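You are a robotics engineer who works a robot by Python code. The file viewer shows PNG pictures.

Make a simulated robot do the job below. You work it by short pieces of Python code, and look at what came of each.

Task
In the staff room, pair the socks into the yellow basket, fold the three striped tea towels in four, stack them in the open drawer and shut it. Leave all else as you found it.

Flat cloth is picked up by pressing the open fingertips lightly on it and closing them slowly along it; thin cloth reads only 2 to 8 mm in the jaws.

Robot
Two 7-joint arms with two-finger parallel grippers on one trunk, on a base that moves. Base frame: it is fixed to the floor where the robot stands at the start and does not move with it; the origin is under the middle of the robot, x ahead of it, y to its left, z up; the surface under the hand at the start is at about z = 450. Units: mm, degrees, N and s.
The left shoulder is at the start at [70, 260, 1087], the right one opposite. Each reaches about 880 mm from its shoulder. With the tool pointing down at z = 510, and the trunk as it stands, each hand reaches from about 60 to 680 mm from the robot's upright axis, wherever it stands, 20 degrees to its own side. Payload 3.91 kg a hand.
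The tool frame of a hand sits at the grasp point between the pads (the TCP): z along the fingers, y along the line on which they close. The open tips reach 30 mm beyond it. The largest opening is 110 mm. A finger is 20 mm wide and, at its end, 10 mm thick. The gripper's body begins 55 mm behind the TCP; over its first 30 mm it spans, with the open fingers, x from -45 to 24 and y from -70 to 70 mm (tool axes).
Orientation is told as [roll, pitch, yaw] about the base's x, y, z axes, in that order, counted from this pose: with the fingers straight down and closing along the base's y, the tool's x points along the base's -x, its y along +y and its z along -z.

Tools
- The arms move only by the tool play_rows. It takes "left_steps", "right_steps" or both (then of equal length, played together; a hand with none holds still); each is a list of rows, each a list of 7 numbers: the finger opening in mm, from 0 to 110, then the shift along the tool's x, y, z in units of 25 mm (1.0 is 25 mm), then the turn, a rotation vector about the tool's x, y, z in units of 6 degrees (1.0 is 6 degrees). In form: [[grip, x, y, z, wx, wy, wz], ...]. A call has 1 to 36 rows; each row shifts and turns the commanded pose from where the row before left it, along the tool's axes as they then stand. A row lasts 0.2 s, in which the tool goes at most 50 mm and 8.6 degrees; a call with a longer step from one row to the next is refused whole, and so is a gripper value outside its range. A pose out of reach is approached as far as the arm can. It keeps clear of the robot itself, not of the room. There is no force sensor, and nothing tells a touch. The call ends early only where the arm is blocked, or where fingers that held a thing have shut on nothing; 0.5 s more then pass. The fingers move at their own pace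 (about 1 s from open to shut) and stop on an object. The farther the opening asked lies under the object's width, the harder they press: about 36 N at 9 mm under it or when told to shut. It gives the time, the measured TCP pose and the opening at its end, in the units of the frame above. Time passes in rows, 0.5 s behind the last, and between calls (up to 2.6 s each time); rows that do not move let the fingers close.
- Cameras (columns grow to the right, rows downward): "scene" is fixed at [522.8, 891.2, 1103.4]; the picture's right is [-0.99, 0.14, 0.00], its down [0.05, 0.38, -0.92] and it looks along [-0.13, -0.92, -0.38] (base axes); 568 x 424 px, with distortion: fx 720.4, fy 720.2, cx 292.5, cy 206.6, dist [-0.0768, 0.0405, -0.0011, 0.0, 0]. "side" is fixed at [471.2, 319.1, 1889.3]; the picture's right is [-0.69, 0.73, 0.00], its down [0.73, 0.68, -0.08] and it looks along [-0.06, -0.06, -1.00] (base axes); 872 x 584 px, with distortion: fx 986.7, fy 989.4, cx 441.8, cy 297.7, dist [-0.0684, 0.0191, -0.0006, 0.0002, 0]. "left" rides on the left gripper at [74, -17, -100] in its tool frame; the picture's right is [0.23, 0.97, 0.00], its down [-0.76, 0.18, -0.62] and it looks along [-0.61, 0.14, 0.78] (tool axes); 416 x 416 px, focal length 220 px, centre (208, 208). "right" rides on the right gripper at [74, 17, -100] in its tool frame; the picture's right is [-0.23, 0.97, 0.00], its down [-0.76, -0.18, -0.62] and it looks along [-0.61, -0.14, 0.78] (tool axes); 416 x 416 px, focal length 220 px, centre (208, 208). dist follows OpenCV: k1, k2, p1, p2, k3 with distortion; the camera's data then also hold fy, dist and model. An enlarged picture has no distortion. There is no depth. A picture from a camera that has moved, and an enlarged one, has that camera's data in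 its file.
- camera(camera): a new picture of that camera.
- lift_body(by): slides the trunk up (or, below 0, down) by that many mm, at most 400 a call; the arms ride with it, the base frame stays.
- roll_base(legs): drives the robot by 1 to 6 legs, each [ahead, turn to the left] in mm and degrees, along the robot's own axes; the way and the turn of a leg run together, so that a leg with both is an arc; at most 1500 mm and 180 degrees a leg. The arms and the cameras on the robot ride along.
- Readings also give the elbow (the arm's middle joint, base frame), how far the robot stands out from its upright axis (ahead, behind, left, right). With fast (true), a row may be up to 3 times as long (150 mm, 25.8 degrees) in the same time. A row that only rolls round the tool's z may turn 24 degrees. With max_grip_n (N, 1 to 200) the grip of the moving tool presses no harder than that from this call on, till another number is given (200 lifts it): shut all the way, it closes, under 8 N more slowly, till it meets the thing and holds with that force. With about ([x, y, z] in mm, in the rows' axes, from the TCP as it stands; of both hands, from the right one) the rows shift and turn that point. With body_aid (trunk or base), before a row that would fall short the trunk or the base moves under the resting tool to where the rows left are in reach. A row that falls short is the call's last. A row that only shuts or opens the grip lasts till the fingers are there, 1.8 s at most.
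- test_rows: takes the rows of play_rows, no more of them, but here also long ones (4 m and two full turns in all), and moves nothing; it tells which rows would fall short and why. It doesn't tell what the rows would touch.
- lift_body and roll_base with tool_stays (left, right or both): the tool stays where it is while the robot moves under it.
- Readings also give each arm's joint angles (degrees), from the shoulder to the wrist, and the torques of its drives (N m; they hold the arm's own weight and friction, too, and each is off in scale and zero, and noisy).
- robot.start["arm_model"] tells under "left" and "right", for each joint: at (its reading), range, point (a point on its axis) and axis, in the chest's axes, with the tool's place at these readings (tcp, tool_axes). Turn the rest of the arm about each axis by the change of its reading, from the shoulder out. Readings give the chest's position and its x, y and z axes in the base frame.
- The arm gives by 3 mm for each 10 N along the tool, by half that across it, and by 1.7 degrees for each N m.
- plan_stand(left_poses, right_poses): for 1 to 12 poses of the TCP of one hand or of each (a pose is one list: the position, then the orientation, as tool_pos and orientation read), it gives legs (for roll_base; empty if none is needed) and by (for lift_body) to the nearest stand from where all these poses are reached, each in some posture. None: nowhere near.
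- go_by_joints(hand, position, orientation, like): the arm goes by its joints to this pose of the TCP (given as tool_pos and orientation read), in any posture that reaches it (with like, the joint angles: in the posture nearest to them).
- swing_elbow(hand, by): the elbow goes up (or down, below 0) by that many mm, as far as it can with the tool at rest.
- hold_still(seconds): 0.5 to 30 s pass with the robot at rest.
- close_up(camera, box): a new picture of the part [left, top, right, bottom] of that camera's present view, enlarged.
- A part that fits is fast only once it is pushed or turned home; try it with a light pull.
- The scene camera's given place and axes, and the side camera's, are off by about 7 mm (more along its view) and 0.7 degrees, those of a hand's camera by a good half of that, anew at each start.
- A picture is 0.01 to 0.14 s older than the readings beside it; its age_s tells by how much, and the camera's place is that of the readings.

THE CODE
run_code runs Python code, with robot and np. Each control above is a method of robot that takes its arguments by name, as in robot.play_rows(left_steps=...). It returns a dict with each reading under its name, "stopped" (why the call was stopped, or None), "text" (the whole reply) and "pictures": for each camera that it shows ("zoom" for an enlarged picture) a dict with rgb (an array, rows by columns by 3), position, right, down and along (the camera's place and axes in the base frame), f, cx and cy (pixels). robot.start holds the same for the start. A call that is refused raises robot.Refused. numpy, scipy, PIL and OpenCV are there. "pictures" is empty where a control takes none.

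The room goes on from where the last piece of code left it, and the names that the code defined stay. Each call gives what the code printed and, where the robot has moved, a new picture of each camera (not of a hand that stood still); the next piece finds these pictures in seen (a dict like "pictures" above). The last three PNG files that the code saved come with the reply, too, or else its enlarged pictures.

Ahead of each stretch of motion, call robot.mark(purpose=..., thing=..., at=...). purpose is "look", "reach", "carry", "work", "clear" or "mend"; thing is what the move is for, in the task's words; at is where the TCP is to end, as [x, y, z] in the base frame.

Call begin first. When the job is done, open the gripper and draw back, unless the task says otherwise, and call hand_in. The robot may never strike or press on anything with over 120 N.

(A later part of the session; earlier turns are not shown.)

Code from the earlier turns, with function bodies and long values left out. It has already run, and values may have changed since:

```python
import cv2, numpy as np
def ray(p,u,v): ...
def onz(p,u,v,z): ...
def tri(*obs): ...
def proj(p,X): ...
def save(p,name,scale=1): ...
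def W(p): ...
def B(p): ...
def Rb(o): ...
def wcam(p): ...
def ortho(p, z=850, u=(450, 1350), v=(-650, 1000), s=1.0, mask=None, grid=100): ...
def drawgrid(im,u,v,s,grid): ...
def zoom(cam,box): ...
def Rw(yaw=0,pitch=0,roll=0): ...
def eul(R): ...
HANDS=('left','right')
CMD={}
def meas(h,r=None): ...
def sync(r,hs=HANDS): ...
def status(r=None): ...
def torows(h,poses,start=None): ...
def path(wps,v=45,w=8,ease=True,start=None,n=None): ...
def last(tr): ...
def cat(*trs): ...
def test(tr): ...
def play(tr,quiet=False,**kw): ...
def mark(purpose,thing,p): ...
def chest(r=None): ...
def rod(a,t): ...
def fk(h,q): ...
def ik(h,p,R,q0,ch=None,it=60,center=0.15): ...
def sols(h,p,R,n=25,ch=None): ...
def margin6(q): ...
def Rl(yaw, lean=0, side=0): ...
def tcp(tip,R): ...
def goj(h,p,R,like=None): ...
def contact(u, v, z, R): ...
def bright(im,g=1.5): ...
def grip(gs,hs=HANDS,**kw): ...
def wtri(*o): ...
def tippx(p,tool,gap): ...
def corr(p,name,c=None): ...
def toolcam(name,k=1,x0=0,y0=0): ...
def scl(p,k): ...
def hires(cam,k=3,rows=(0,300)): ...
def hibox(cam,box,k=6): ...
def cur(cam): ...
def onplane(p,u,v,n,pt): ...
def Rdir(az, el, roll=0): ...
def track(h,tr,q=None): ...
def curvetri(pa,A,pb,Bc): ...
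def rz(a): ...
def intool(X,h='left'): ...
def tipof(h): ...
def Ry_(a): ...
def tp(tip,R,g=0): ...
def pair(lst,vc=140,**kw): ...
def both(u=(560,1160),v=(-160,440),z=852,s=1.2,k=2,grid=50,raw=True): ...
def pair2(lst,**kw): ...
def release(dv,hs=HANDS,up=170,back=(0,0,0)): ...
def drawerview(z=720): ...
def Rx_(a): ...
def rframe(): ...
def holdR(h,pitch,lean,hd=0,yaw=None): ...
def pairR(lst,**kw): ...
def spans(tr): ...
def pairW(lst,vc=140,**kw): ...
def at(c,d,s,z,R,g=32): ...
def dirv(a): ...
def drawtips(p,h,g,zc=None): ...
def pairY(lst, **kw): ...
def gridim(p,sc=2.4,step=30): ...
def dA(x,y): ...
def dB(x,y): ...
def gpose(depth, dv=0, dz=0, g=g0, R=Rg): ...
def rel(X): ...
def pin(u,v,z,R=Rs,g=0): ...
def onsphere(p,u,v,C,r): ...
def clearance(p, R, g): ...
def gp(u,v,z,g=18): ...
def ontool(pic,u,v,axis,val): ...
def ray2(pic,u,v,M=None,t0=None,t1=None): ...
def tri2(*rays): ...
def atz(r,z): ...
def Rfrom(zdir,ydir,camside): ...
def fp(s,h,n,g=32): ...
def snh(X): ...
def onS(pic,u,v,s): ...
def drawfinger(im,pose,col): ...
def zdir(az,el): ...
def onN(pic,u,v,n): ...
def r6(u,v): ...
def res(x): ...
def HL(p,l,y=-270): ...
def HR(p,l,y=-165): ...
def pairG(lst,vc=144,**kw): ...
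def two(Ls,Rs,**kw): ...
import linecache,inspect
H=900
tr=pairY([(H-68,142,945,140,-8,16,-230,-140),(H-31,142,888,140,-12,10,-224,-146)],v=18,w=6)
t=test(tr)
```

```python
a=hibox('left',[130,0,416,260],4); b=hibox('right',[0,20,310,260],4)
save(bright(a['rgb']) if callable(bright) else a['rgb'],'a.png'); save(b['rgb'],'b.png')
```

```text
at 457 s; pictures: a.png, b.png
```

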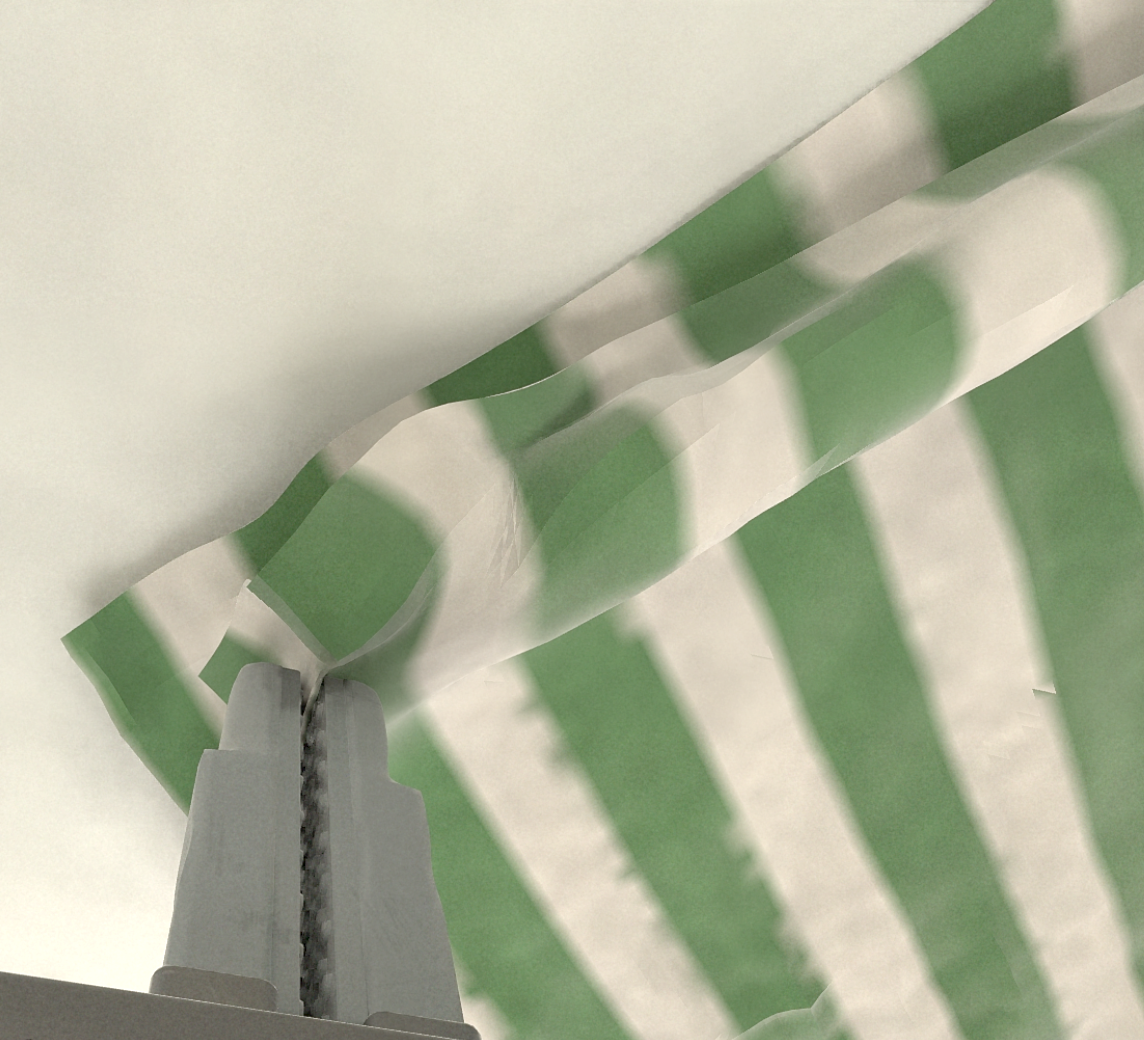

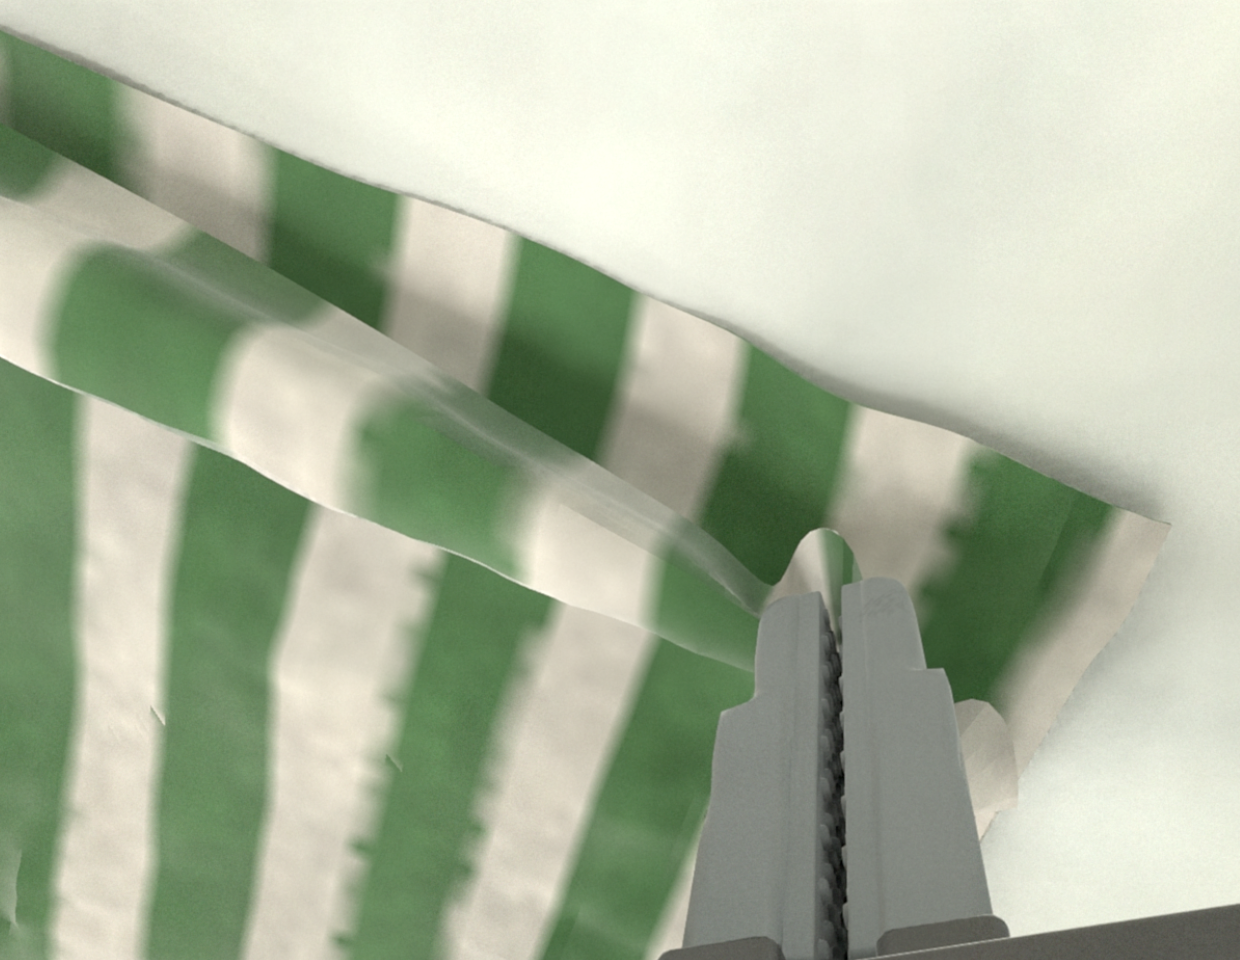

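```python
tr=pairY([(882,140,874,140,-10,8,-222,-148,-4),(888,139,860,140,-5,6,-220,-149,-5)],v=9,w=5)
print(len(tr['left'])); t=test(tr); print(t['text'][:200])
if 'every row' in t['text']:
    mark('work','green striped tea towel',tr['left'][-1][0])
    r=play(tr)
    a,b=both(u=(600,1000),v=(-100,380),s=1.6)
```

```text
6
TEST n=6: every row is in reach
every row is in reach
left pos [878.1 281.5 889.9] ypr [140.    7.7   1.3] gap 2.4 err [-2.3 -0.6  0.2] q [78.0, 17.9, -121.9, 89.8, -46.8, -14.1, -60.5]
right pos [889.4  -2.3 889.8] ypr [-148.6    7.5   -2.9] gap 1.8 err [-1.   1.9  0.1] q [76.8, 19.0, -119.2, 87.6, -48.1, -13.2, -54.5]
t 459.1 stopped None
at 459 s; pictures: scene, right, left, side, a.png, b.png
```

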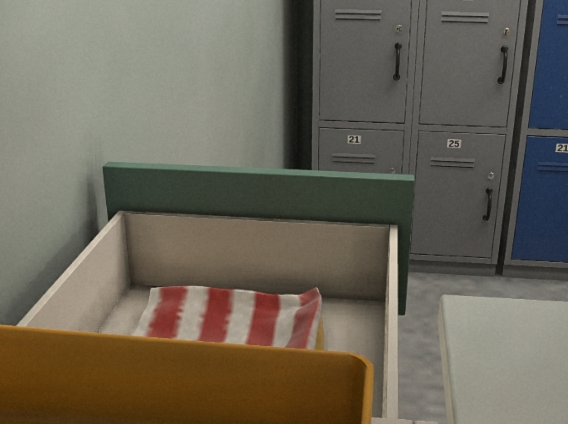

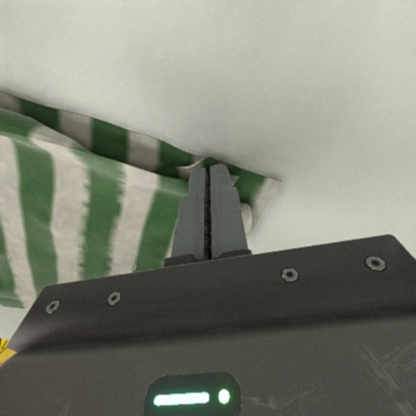

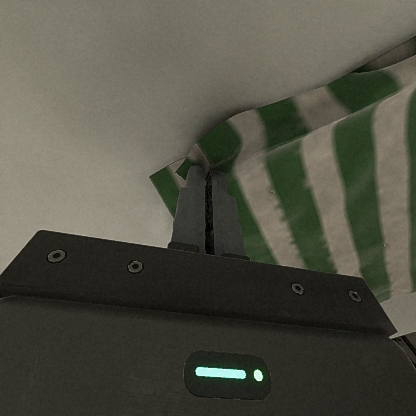

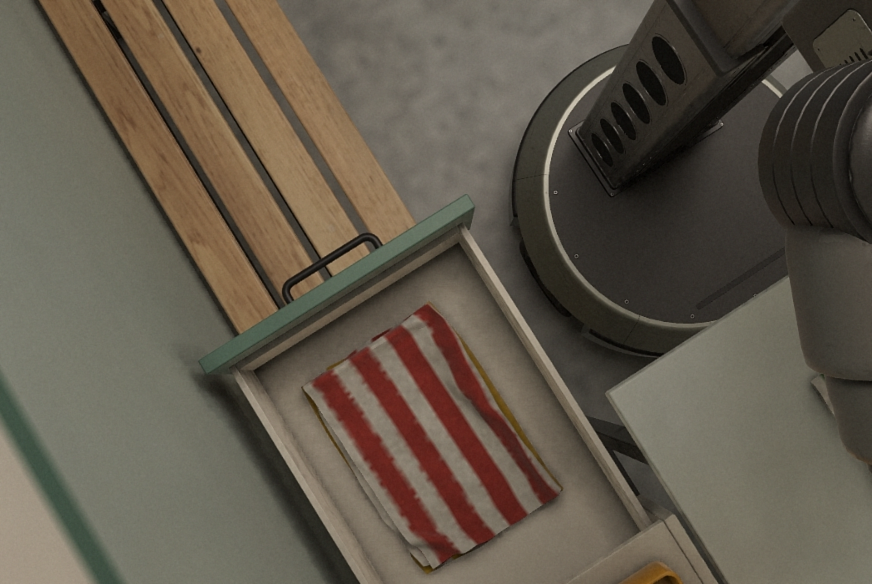

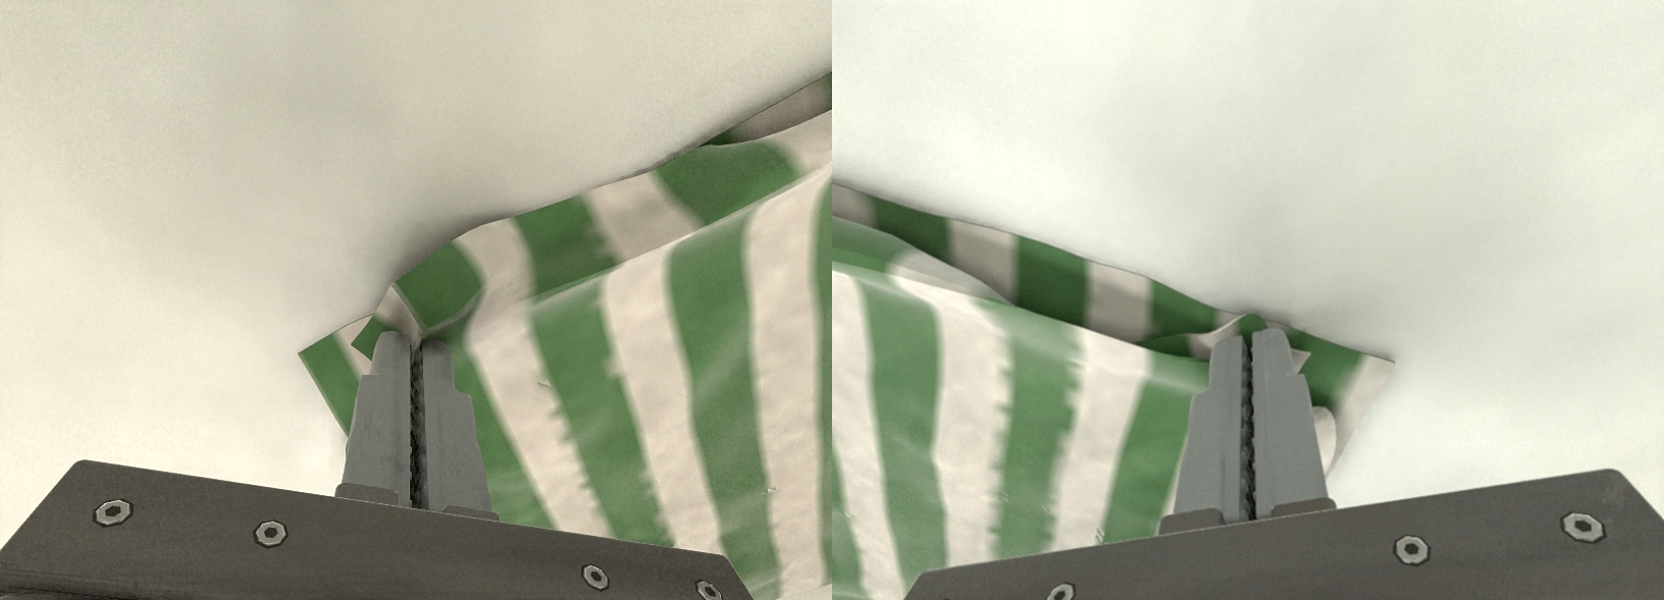

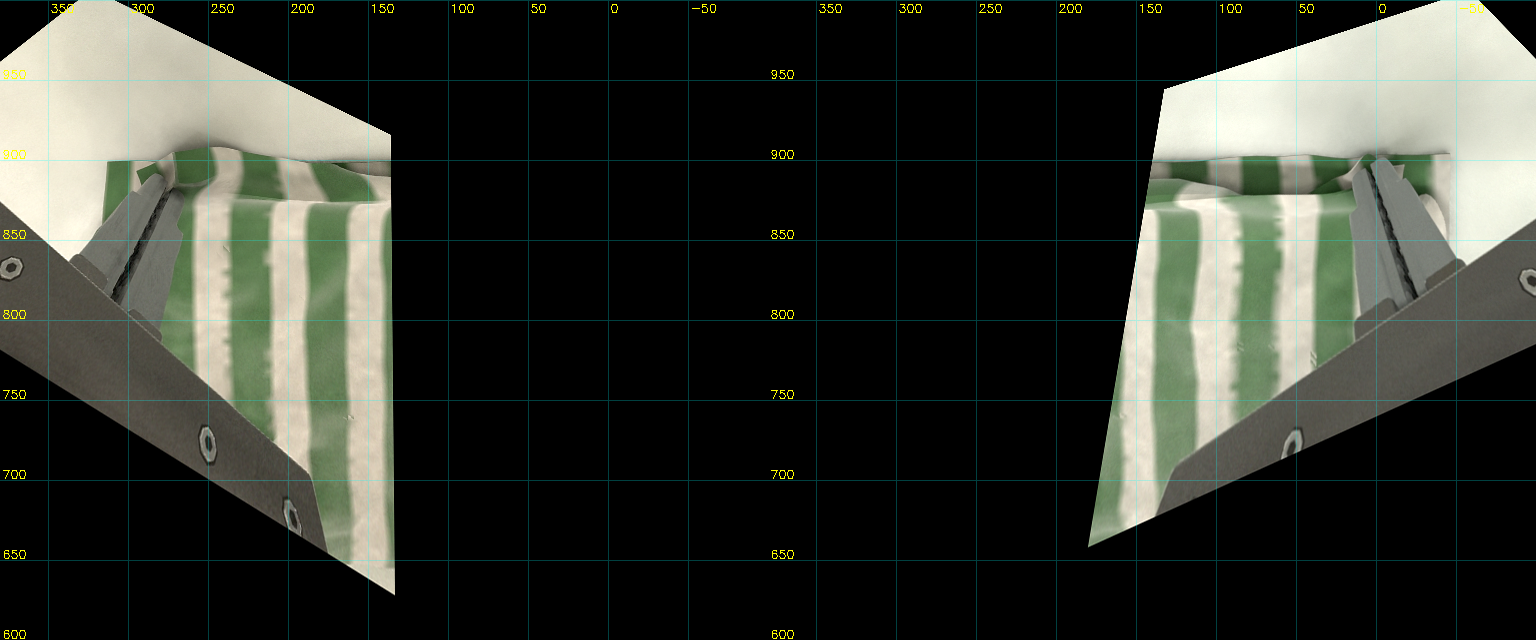

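```python
tr=pairY([(875,138,860,136,-4,6,-220,-149,-2)],v=6,w=5)
mark('work','green striped tea towel',tr['left'][-1][0])
r=play(tr)
a,b=both(u=(600,1000),v=(-100,380),s=1.6)
```

```text
left pos [868.7 276.7 890.1] ypr [140.    7.1   2.1] gap 2.4 err [-2.2 -0.4  0.3] q [77.7, 17.7, -121.5, 90.9, -47.5, -14.1, -59.4]
right pos [873.9  -0.1 889.4] ypr [-148.7    6.6   -3.3] gap 1.8 err [-1.   1.  -0.4] q [76.5, 19.3, -119.0, 90.1, -49.0, -14.3, -52.8]
t 460.2 stopped None
at 460 s; pictures: scene, right, left, side, a.png, b.png
```

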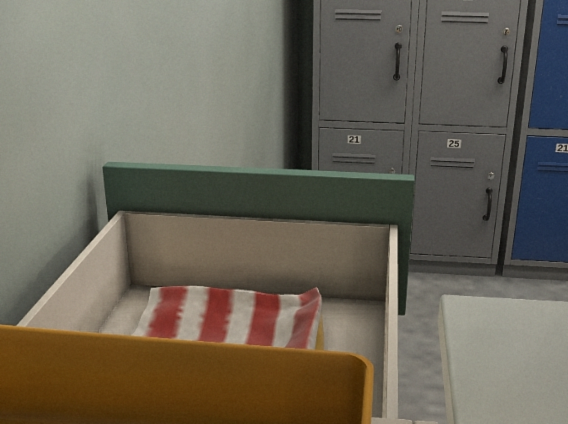

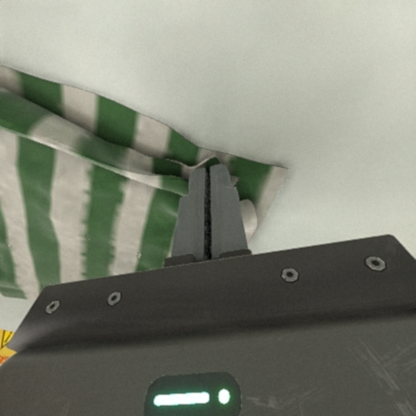

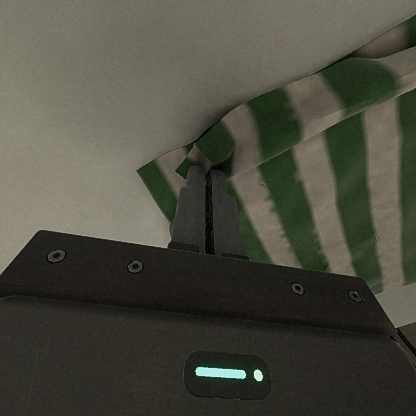

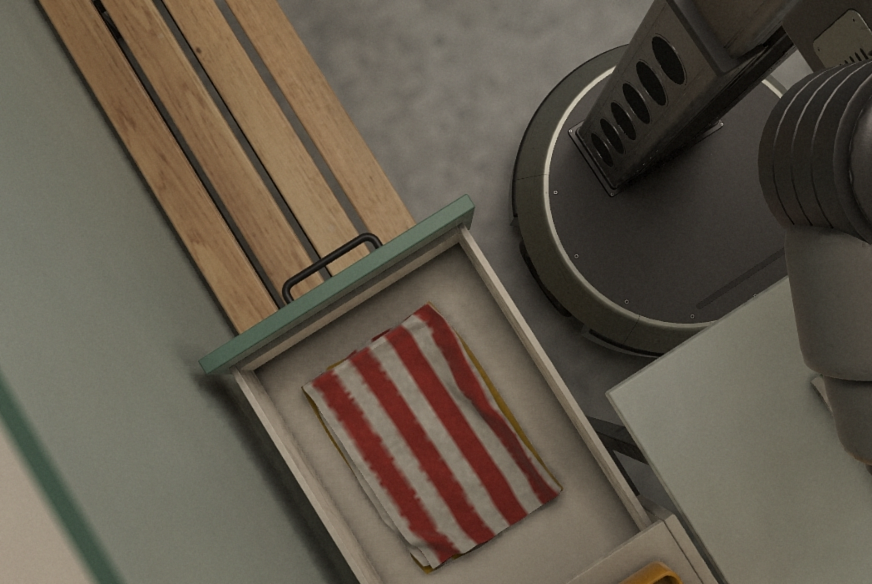

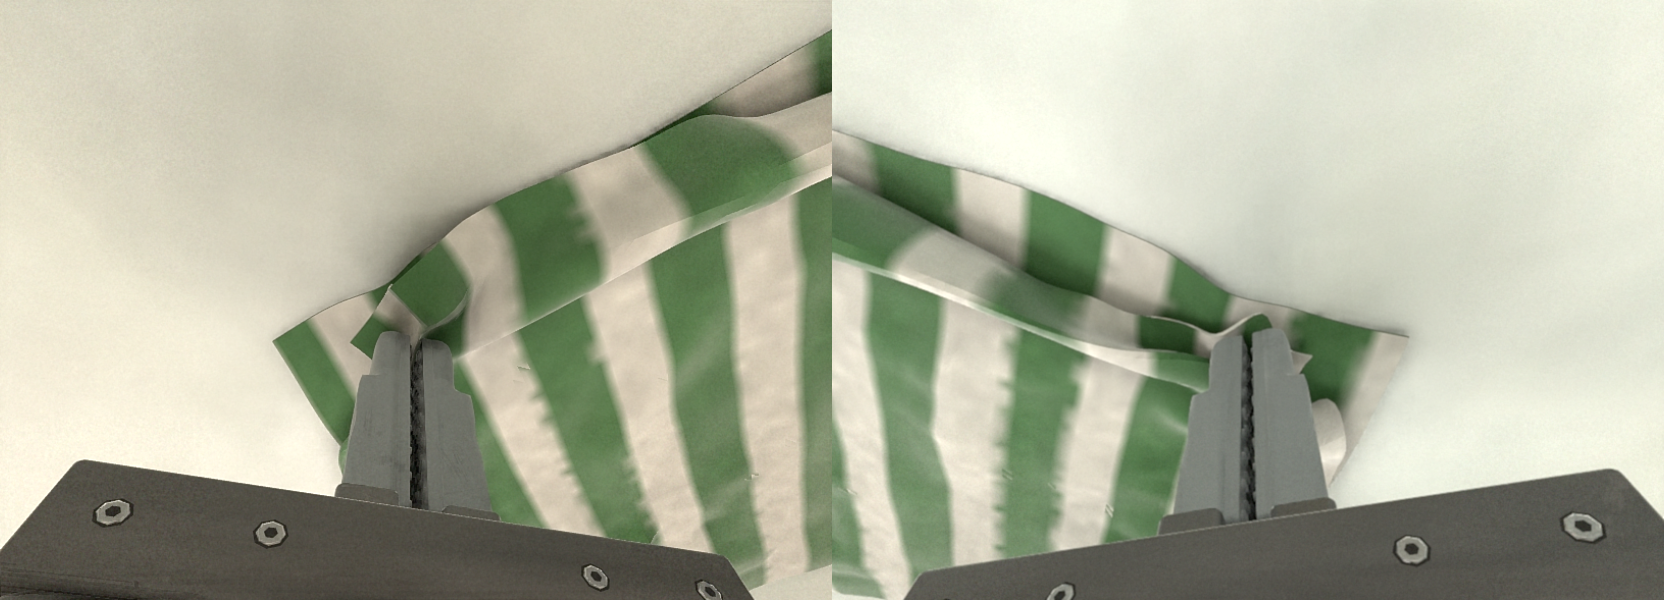

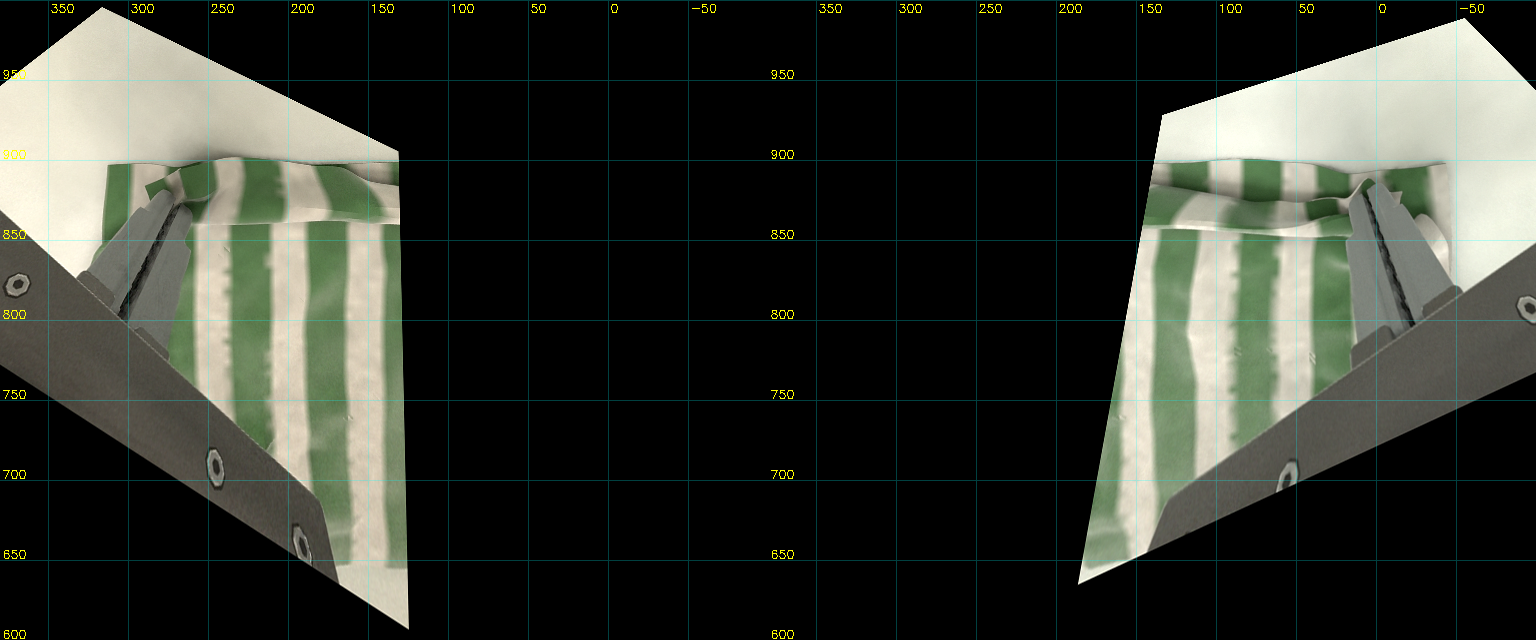

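```python
import re
names=[k for k in linecache.cache if re.match(r'code\d+',str(k))]
print(len(names),names[-3:])
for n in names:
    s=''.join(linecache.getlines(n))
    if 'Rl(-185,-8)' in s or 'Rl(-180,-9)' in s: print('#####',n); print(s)
```

```text
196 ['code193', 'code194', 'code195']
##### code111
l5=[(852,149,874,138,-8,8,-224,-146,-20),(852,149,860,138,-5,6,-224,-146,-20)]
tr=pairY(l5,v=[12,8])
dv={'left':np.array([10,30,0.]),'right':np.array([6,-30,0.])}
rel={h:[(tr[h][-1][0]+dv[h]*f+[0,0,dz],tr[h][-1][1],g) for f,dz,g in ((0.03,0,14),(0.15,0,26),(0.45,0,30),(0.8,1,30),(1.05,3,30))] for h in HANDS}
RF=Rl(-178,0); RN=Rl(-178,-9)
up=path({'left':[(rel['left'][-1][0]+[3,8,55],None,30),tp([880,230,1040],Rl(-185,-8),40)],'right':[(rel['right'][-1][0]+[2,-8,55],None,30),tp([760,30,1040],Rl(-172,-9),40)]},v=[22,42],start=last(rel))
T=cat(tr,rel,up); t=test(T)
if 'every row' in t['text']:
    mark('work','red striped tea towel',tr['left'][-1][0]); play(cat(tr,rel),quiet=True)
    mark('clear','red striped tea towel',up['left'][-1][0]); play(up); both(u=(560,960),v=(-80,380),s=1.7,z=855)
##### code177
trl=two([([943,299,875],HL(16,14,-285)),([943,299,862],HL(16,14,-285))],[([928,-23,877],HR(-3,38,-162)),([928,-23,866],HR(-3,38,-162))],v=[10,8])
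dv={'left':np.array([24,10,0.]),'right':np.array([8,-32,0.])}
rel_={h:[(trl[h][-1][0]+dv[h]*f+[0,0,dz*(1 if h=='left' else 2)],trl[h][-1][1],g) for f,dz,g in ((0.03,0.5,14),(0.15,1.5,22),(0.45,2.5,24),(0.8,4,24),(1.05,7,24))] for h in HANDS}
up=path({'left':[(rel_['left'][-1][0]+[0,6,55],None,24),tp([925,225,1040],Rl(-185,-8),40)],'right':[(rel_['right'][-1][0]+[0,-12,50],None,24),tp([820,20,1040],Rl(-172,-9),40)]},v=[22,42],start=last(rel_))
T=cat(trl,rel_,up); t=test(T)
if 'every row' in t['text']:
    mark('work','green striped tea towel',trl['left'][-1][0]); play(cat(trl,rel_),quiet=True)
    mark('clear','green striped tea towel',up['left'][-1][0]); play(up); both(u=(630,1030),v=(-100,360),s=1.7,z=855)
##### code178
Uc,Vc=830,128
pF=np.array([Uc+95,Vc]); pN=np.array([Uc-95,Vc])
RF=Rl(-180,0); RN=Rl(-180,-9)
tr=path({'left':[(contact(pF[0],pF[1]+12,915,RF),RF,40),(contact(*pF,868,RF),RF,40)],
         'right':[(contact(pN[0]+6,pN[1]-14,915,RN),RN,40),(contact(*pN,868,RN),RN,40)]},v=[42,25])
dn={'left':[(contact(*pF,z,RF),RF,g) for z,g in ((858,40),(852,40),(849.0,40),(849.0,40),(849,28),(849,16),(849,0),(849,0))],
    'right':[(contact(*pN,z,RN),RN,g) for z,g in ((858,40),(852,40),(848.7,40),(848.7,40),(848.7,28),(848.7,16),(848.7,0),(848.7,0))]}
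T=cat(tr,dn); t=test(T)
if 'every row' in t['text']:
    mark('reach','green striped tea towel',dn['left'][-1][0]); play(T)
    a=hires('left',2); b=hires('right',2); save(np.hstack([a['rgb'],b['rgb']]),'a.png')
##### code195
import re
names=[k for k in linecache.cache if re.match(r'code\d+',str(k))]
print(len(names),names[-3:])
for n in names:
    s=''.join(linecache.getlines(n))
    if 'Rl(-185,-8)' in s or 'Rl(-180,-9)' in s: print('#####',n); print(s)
at 460 s; pictures: none, as the robot has not moved
```

```python
dv={'left':np.array([16,28,0.]),'right':np.array([22,-28,0.])}
rel={h:[(CMD[h][0]+dv[h]*f+[0,0,dz],CMD[h][1],g) for f,dz,g in ((0.08,0.5,14),(0.25,1,26),(0.5,1,30),(0.8,2,30),(1.05,4,30))] for h in HANDS}
up=path({'left':[(rel['left'][-1][0]+[3,8,55],None,30),tp([890,220,1040],Rl(-185,-8),60)],'right':[(rel['right'][-1][0]+[2,-8,55],None,30),tp([760,30,1040],Rl(-172,-9),60)]},v=[22,42],start=last(rel))
T=cat(rel,up); t=test(T)
if 'every row' in t['text']:
    mark('clear','green striped tea towel',up['left'][-1][0]); play(T); a,b=both(u=(580,980),v=(-100,360),s=1.7,z=855)
```

```text
TEST n=15: every row is in reach
left pos [ 884.2  220.9 1070.1] ypr [175.1   7.9   0.2] gap 59.8 err [-1.7  0.5  0.4] q [95.6, 10.8, -109.5, 102.9, -70.1, -6.6, -3.8]
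right pos [ 754.4   29.8 1070. ] ypr [-171.5    8.9   -0.2] gap 60.2 err [-0.9  0.5  0.4] q [99.4, 9.7, -116.1, 134.2, -69.0, -18.1, 22.8]
t 464.3 stopped None
at 464 s; pictures: scene, right, left, side, a.png, b.png
```

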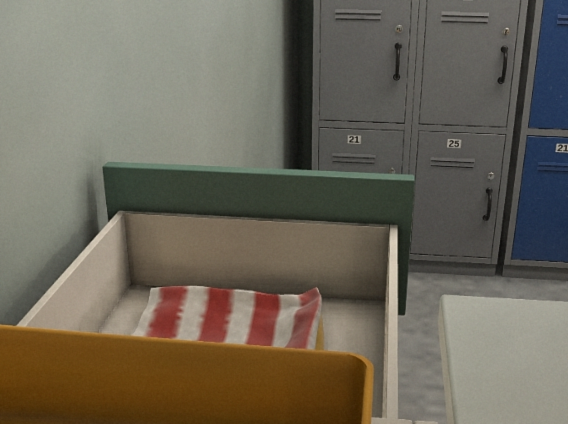

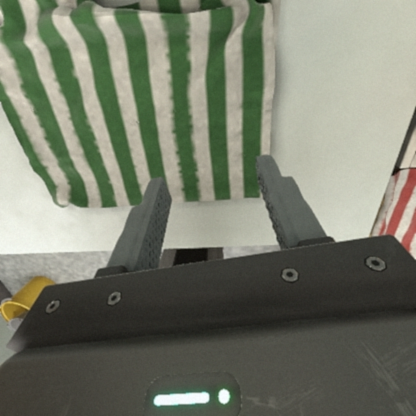

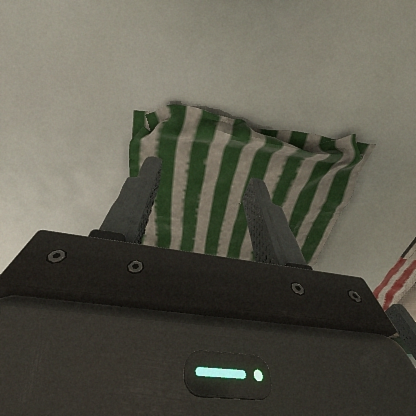

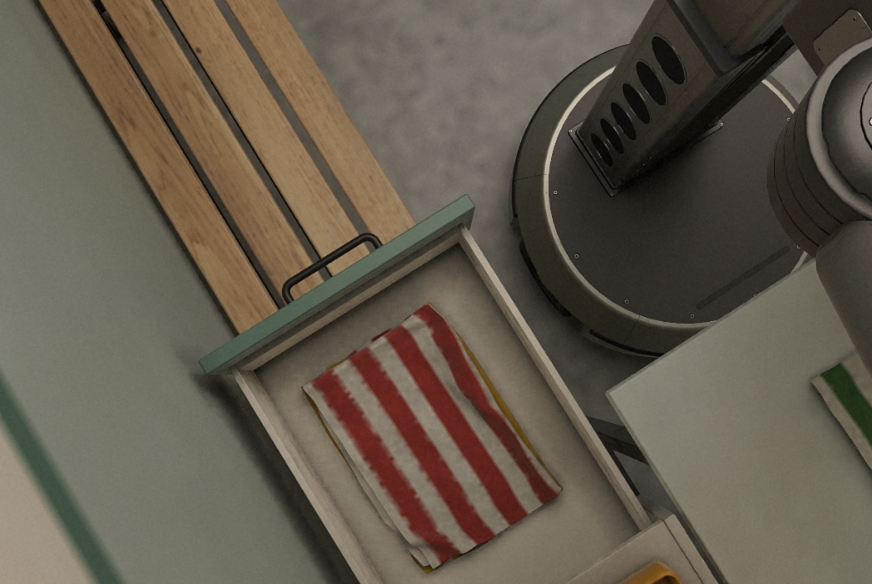

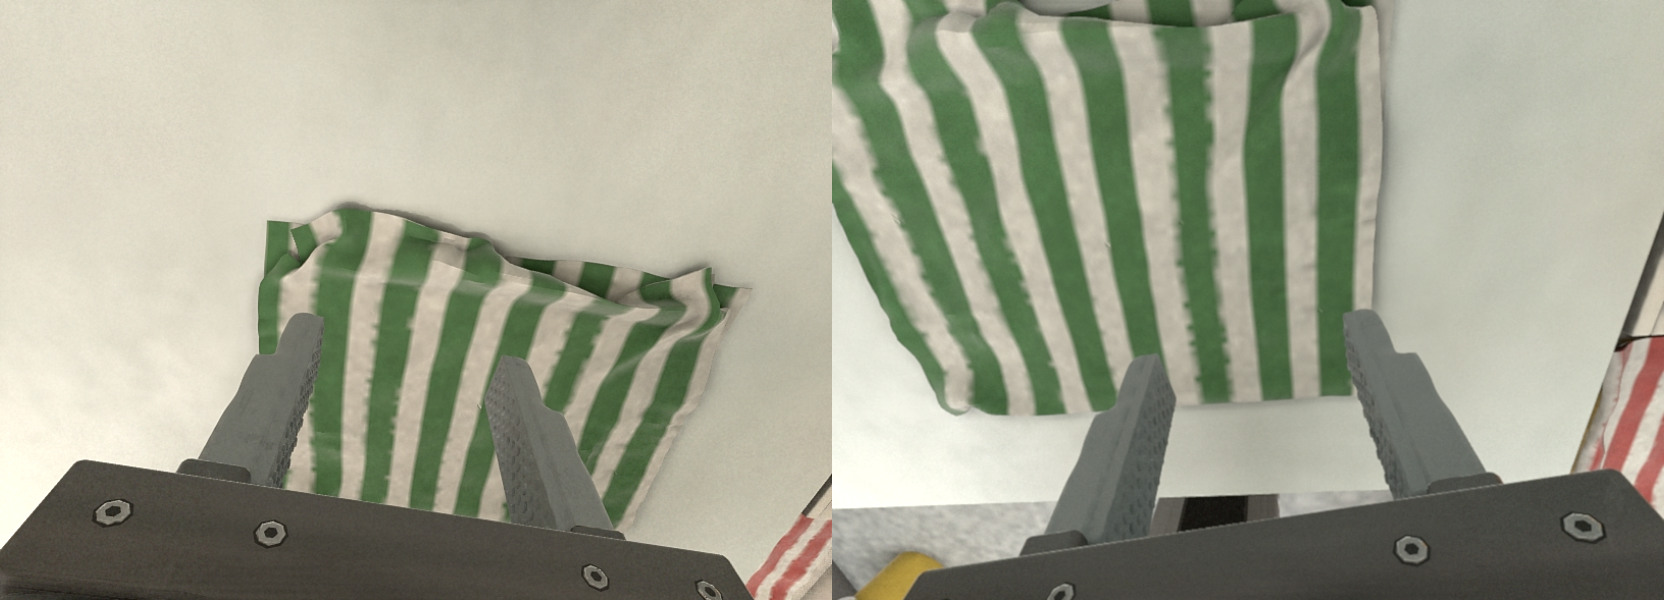

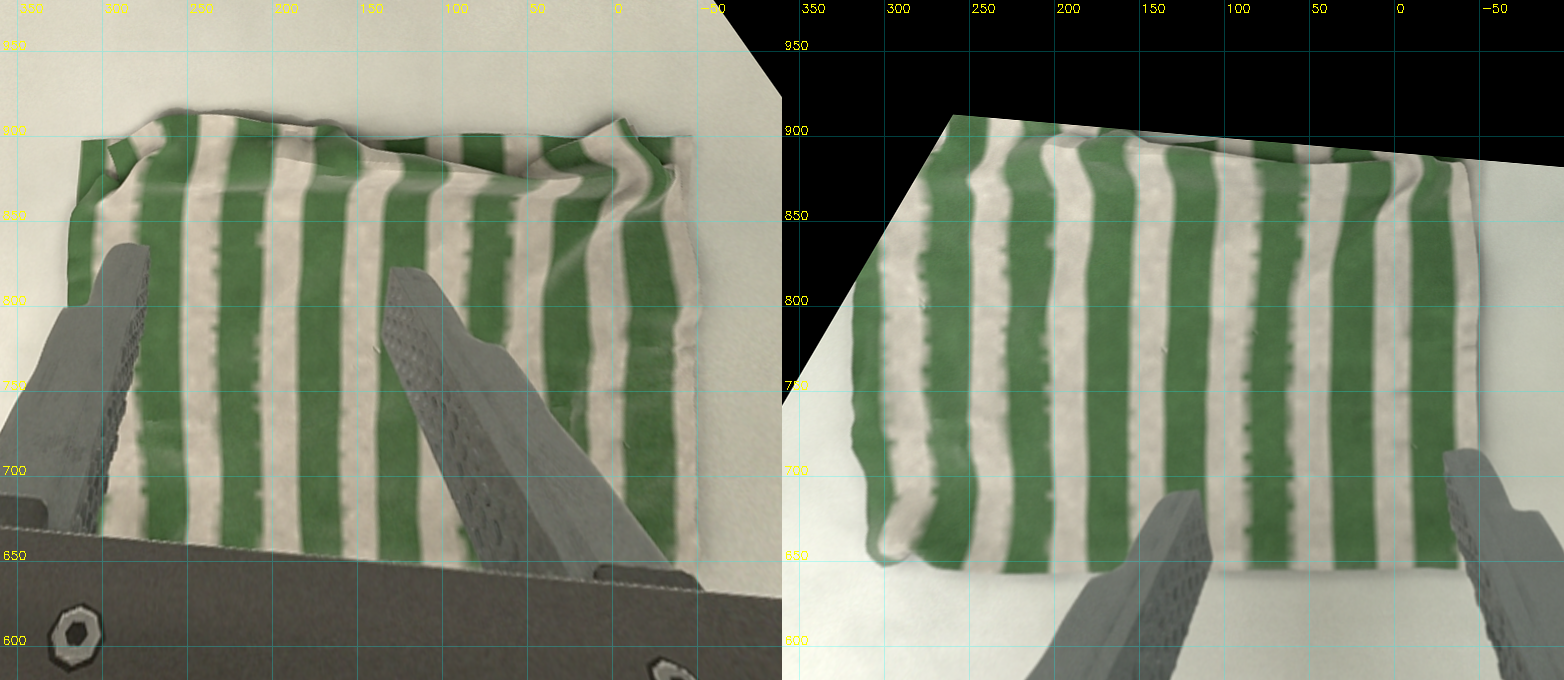

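```python
Uc,Vc=769,134
pF=np.array([Uc+95,Vc]); pN=np.array([Uc-95,Vc])
RF=Rl(-180,0); RN=Rl(-180,-9)
tr=path({'left':[(contact(pF[0],pF[1]+12,915,RF),RF,62),(contact(*pF,868,RF),RF,62)],
         'right':[(contact(pN[0]+6,pN[1]-14,915,RN),RN,60),(contact(*pN,868,RN),RN,60)]},v=[42,25])
zs=(858,852,848.3,848.3,848.3,848.3,848.3,848.3,848.3,848.3)
dn={'left':[(contact(*pF,z,RF),RF,g) for z,g in zip(zs,(62,62,62,62,50,38,26,14,0,0))],
    'right':[(contact(*pN,z+0.2,RN),RN,g) for z,g in zip(zs,(60,60,60,60,50,38,26,14,0,0))]}
T=cat(tr,dn); t=test(T)
if 'every row' in t['text']:
    mark('reach','green striped tea towel',dn['left'][-1][0]); play(T)
    a=hires('left',2); b=hires('right',2); save(np.hstack([a['rgb'],b['rgb']]),'a.png')
```

```text
TEST n=18: every row is in reach
left pos [861.4 133.2 882.1] ypr [-179.8    0.1    0.4] gap 3.5 err [-2.6 -0.8  3.8] q [73.6, -6.8, -117.4, 67.9, -60.3, -6.0, -13.0]
right pos [666.6 135.6 882.9] ypr [-179.4    8.7    0. ] gap 4.2 err [-2.7  1.6  3.2] q [69.9, -12.7, -127.0, 107.3, -69.6, -35.5, 32.5]
t 474.2 stopped None
at 474 s; pictures: scene, right, left, side, a.png
```

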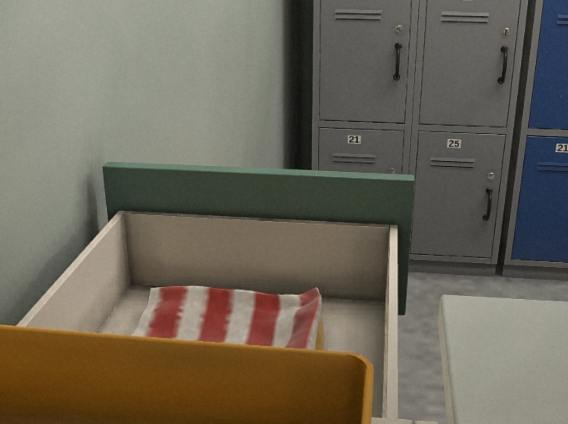

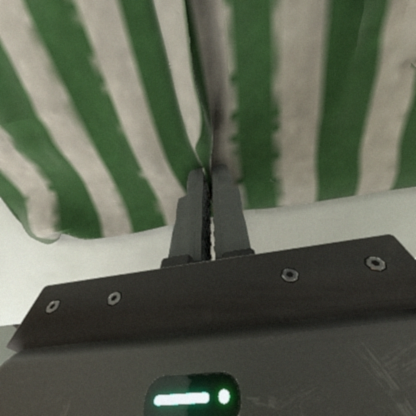

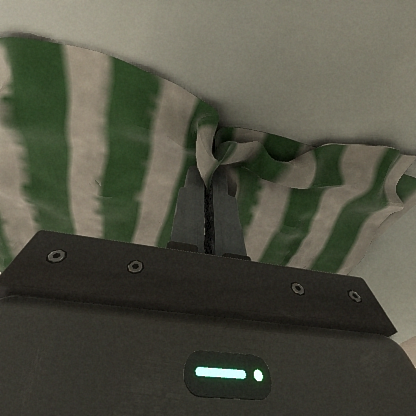

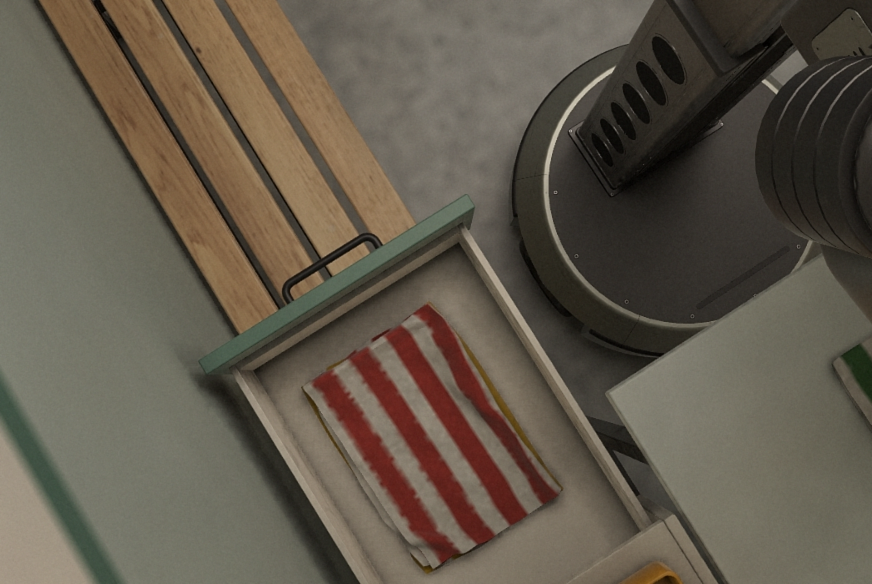

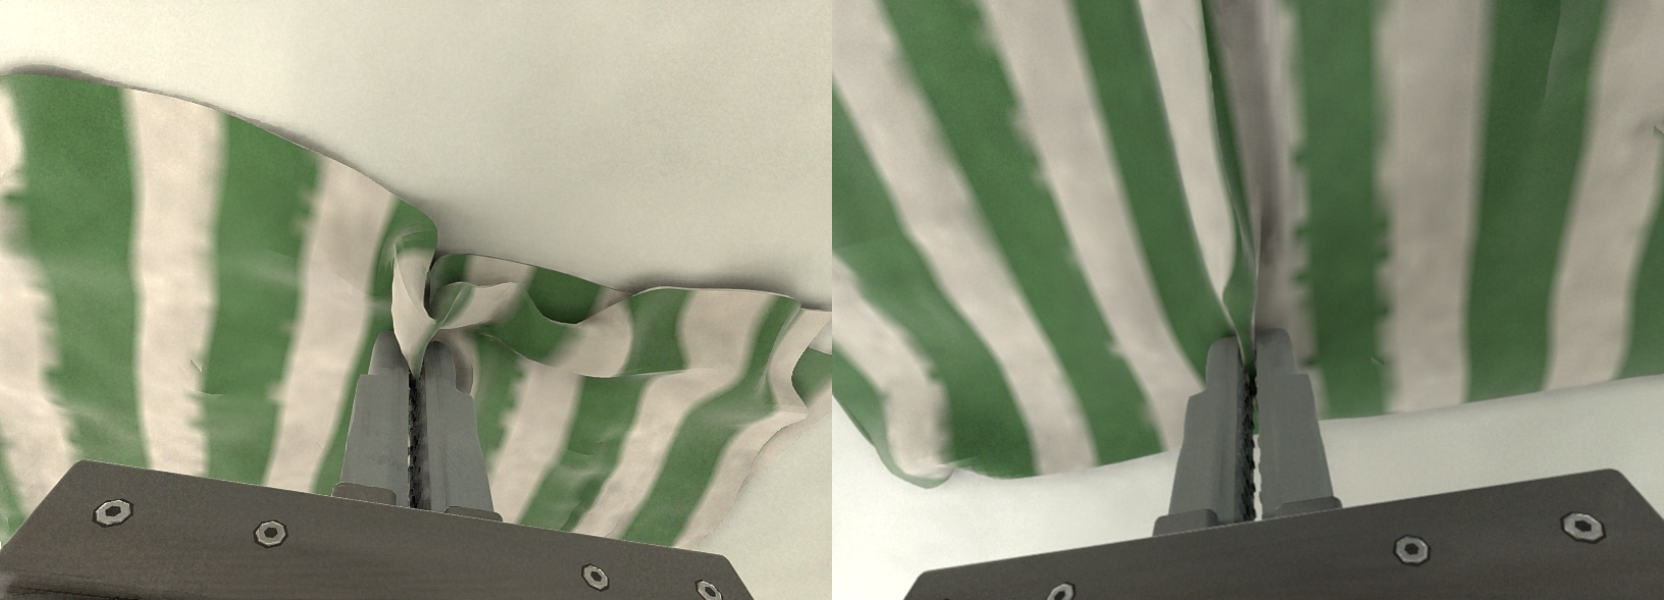

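```python
a=hibox('left',[150,70,300,220],6); save(a['rgb'],'a.png')
a=hires('left',2); save(ortho(a,z=852,u=(780,960),v=(-80,340),s=3,grid=20),'b.png')
```

```text
at 474 s; pictures: a.png, b.png
```

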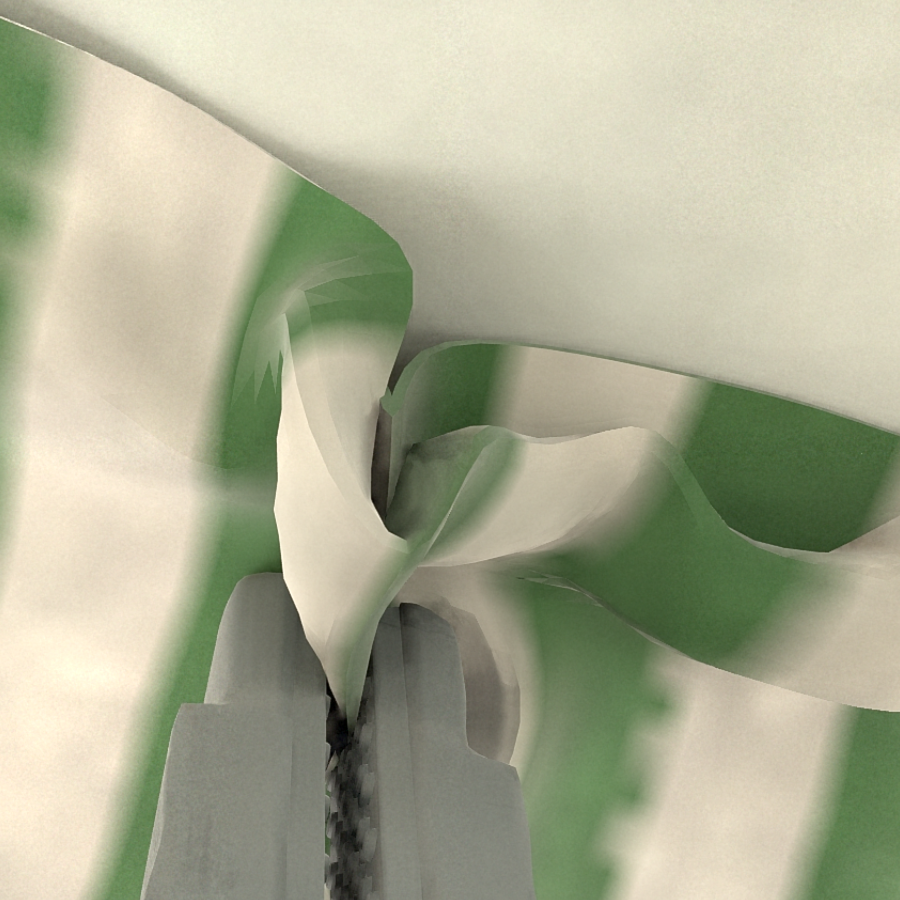

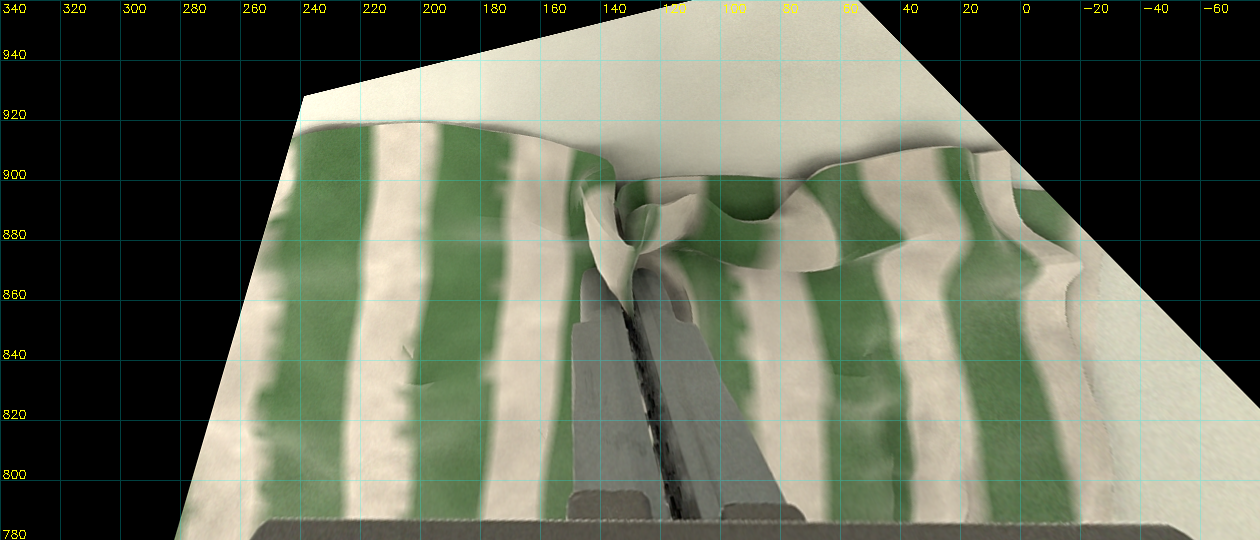

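```python
tr=pair2([([Uc,Vc,900],1,95,0,9,0),([Uc,Vc,965],3,95,2,9,0)],v=[18,30],w=6)
t=test(tr)
if 'every row' in t['text']:
    mark('work','green striped tea towel',tr['left'][-1][0]); play(tr)
    a,b=both(u=(580,980),v=(-100,360),s=1.7,z=855)
```

```text
TEST n=7: every row is in reach
left pos [862.9 139.2 996. ] ypr [-177.    -2.1    0.1] gap 3.1 err [-2.   0.2  1. ] q [85.5, -2.7, -110.0, 82.6, -69.8, 0.1, -1.5]
right pos [667.8 129.  995.5] ypr [-176.7    9.1   -0.3] gap 3.8 err [-1.6  0.2  0.9] q [86.8, -15.8, -119.7, 126.1, -74.7, -25.5, 48.4]
t 476.2 stopped None
at 476 s; pictures: scene, right, left, side, a.png, b.png
```

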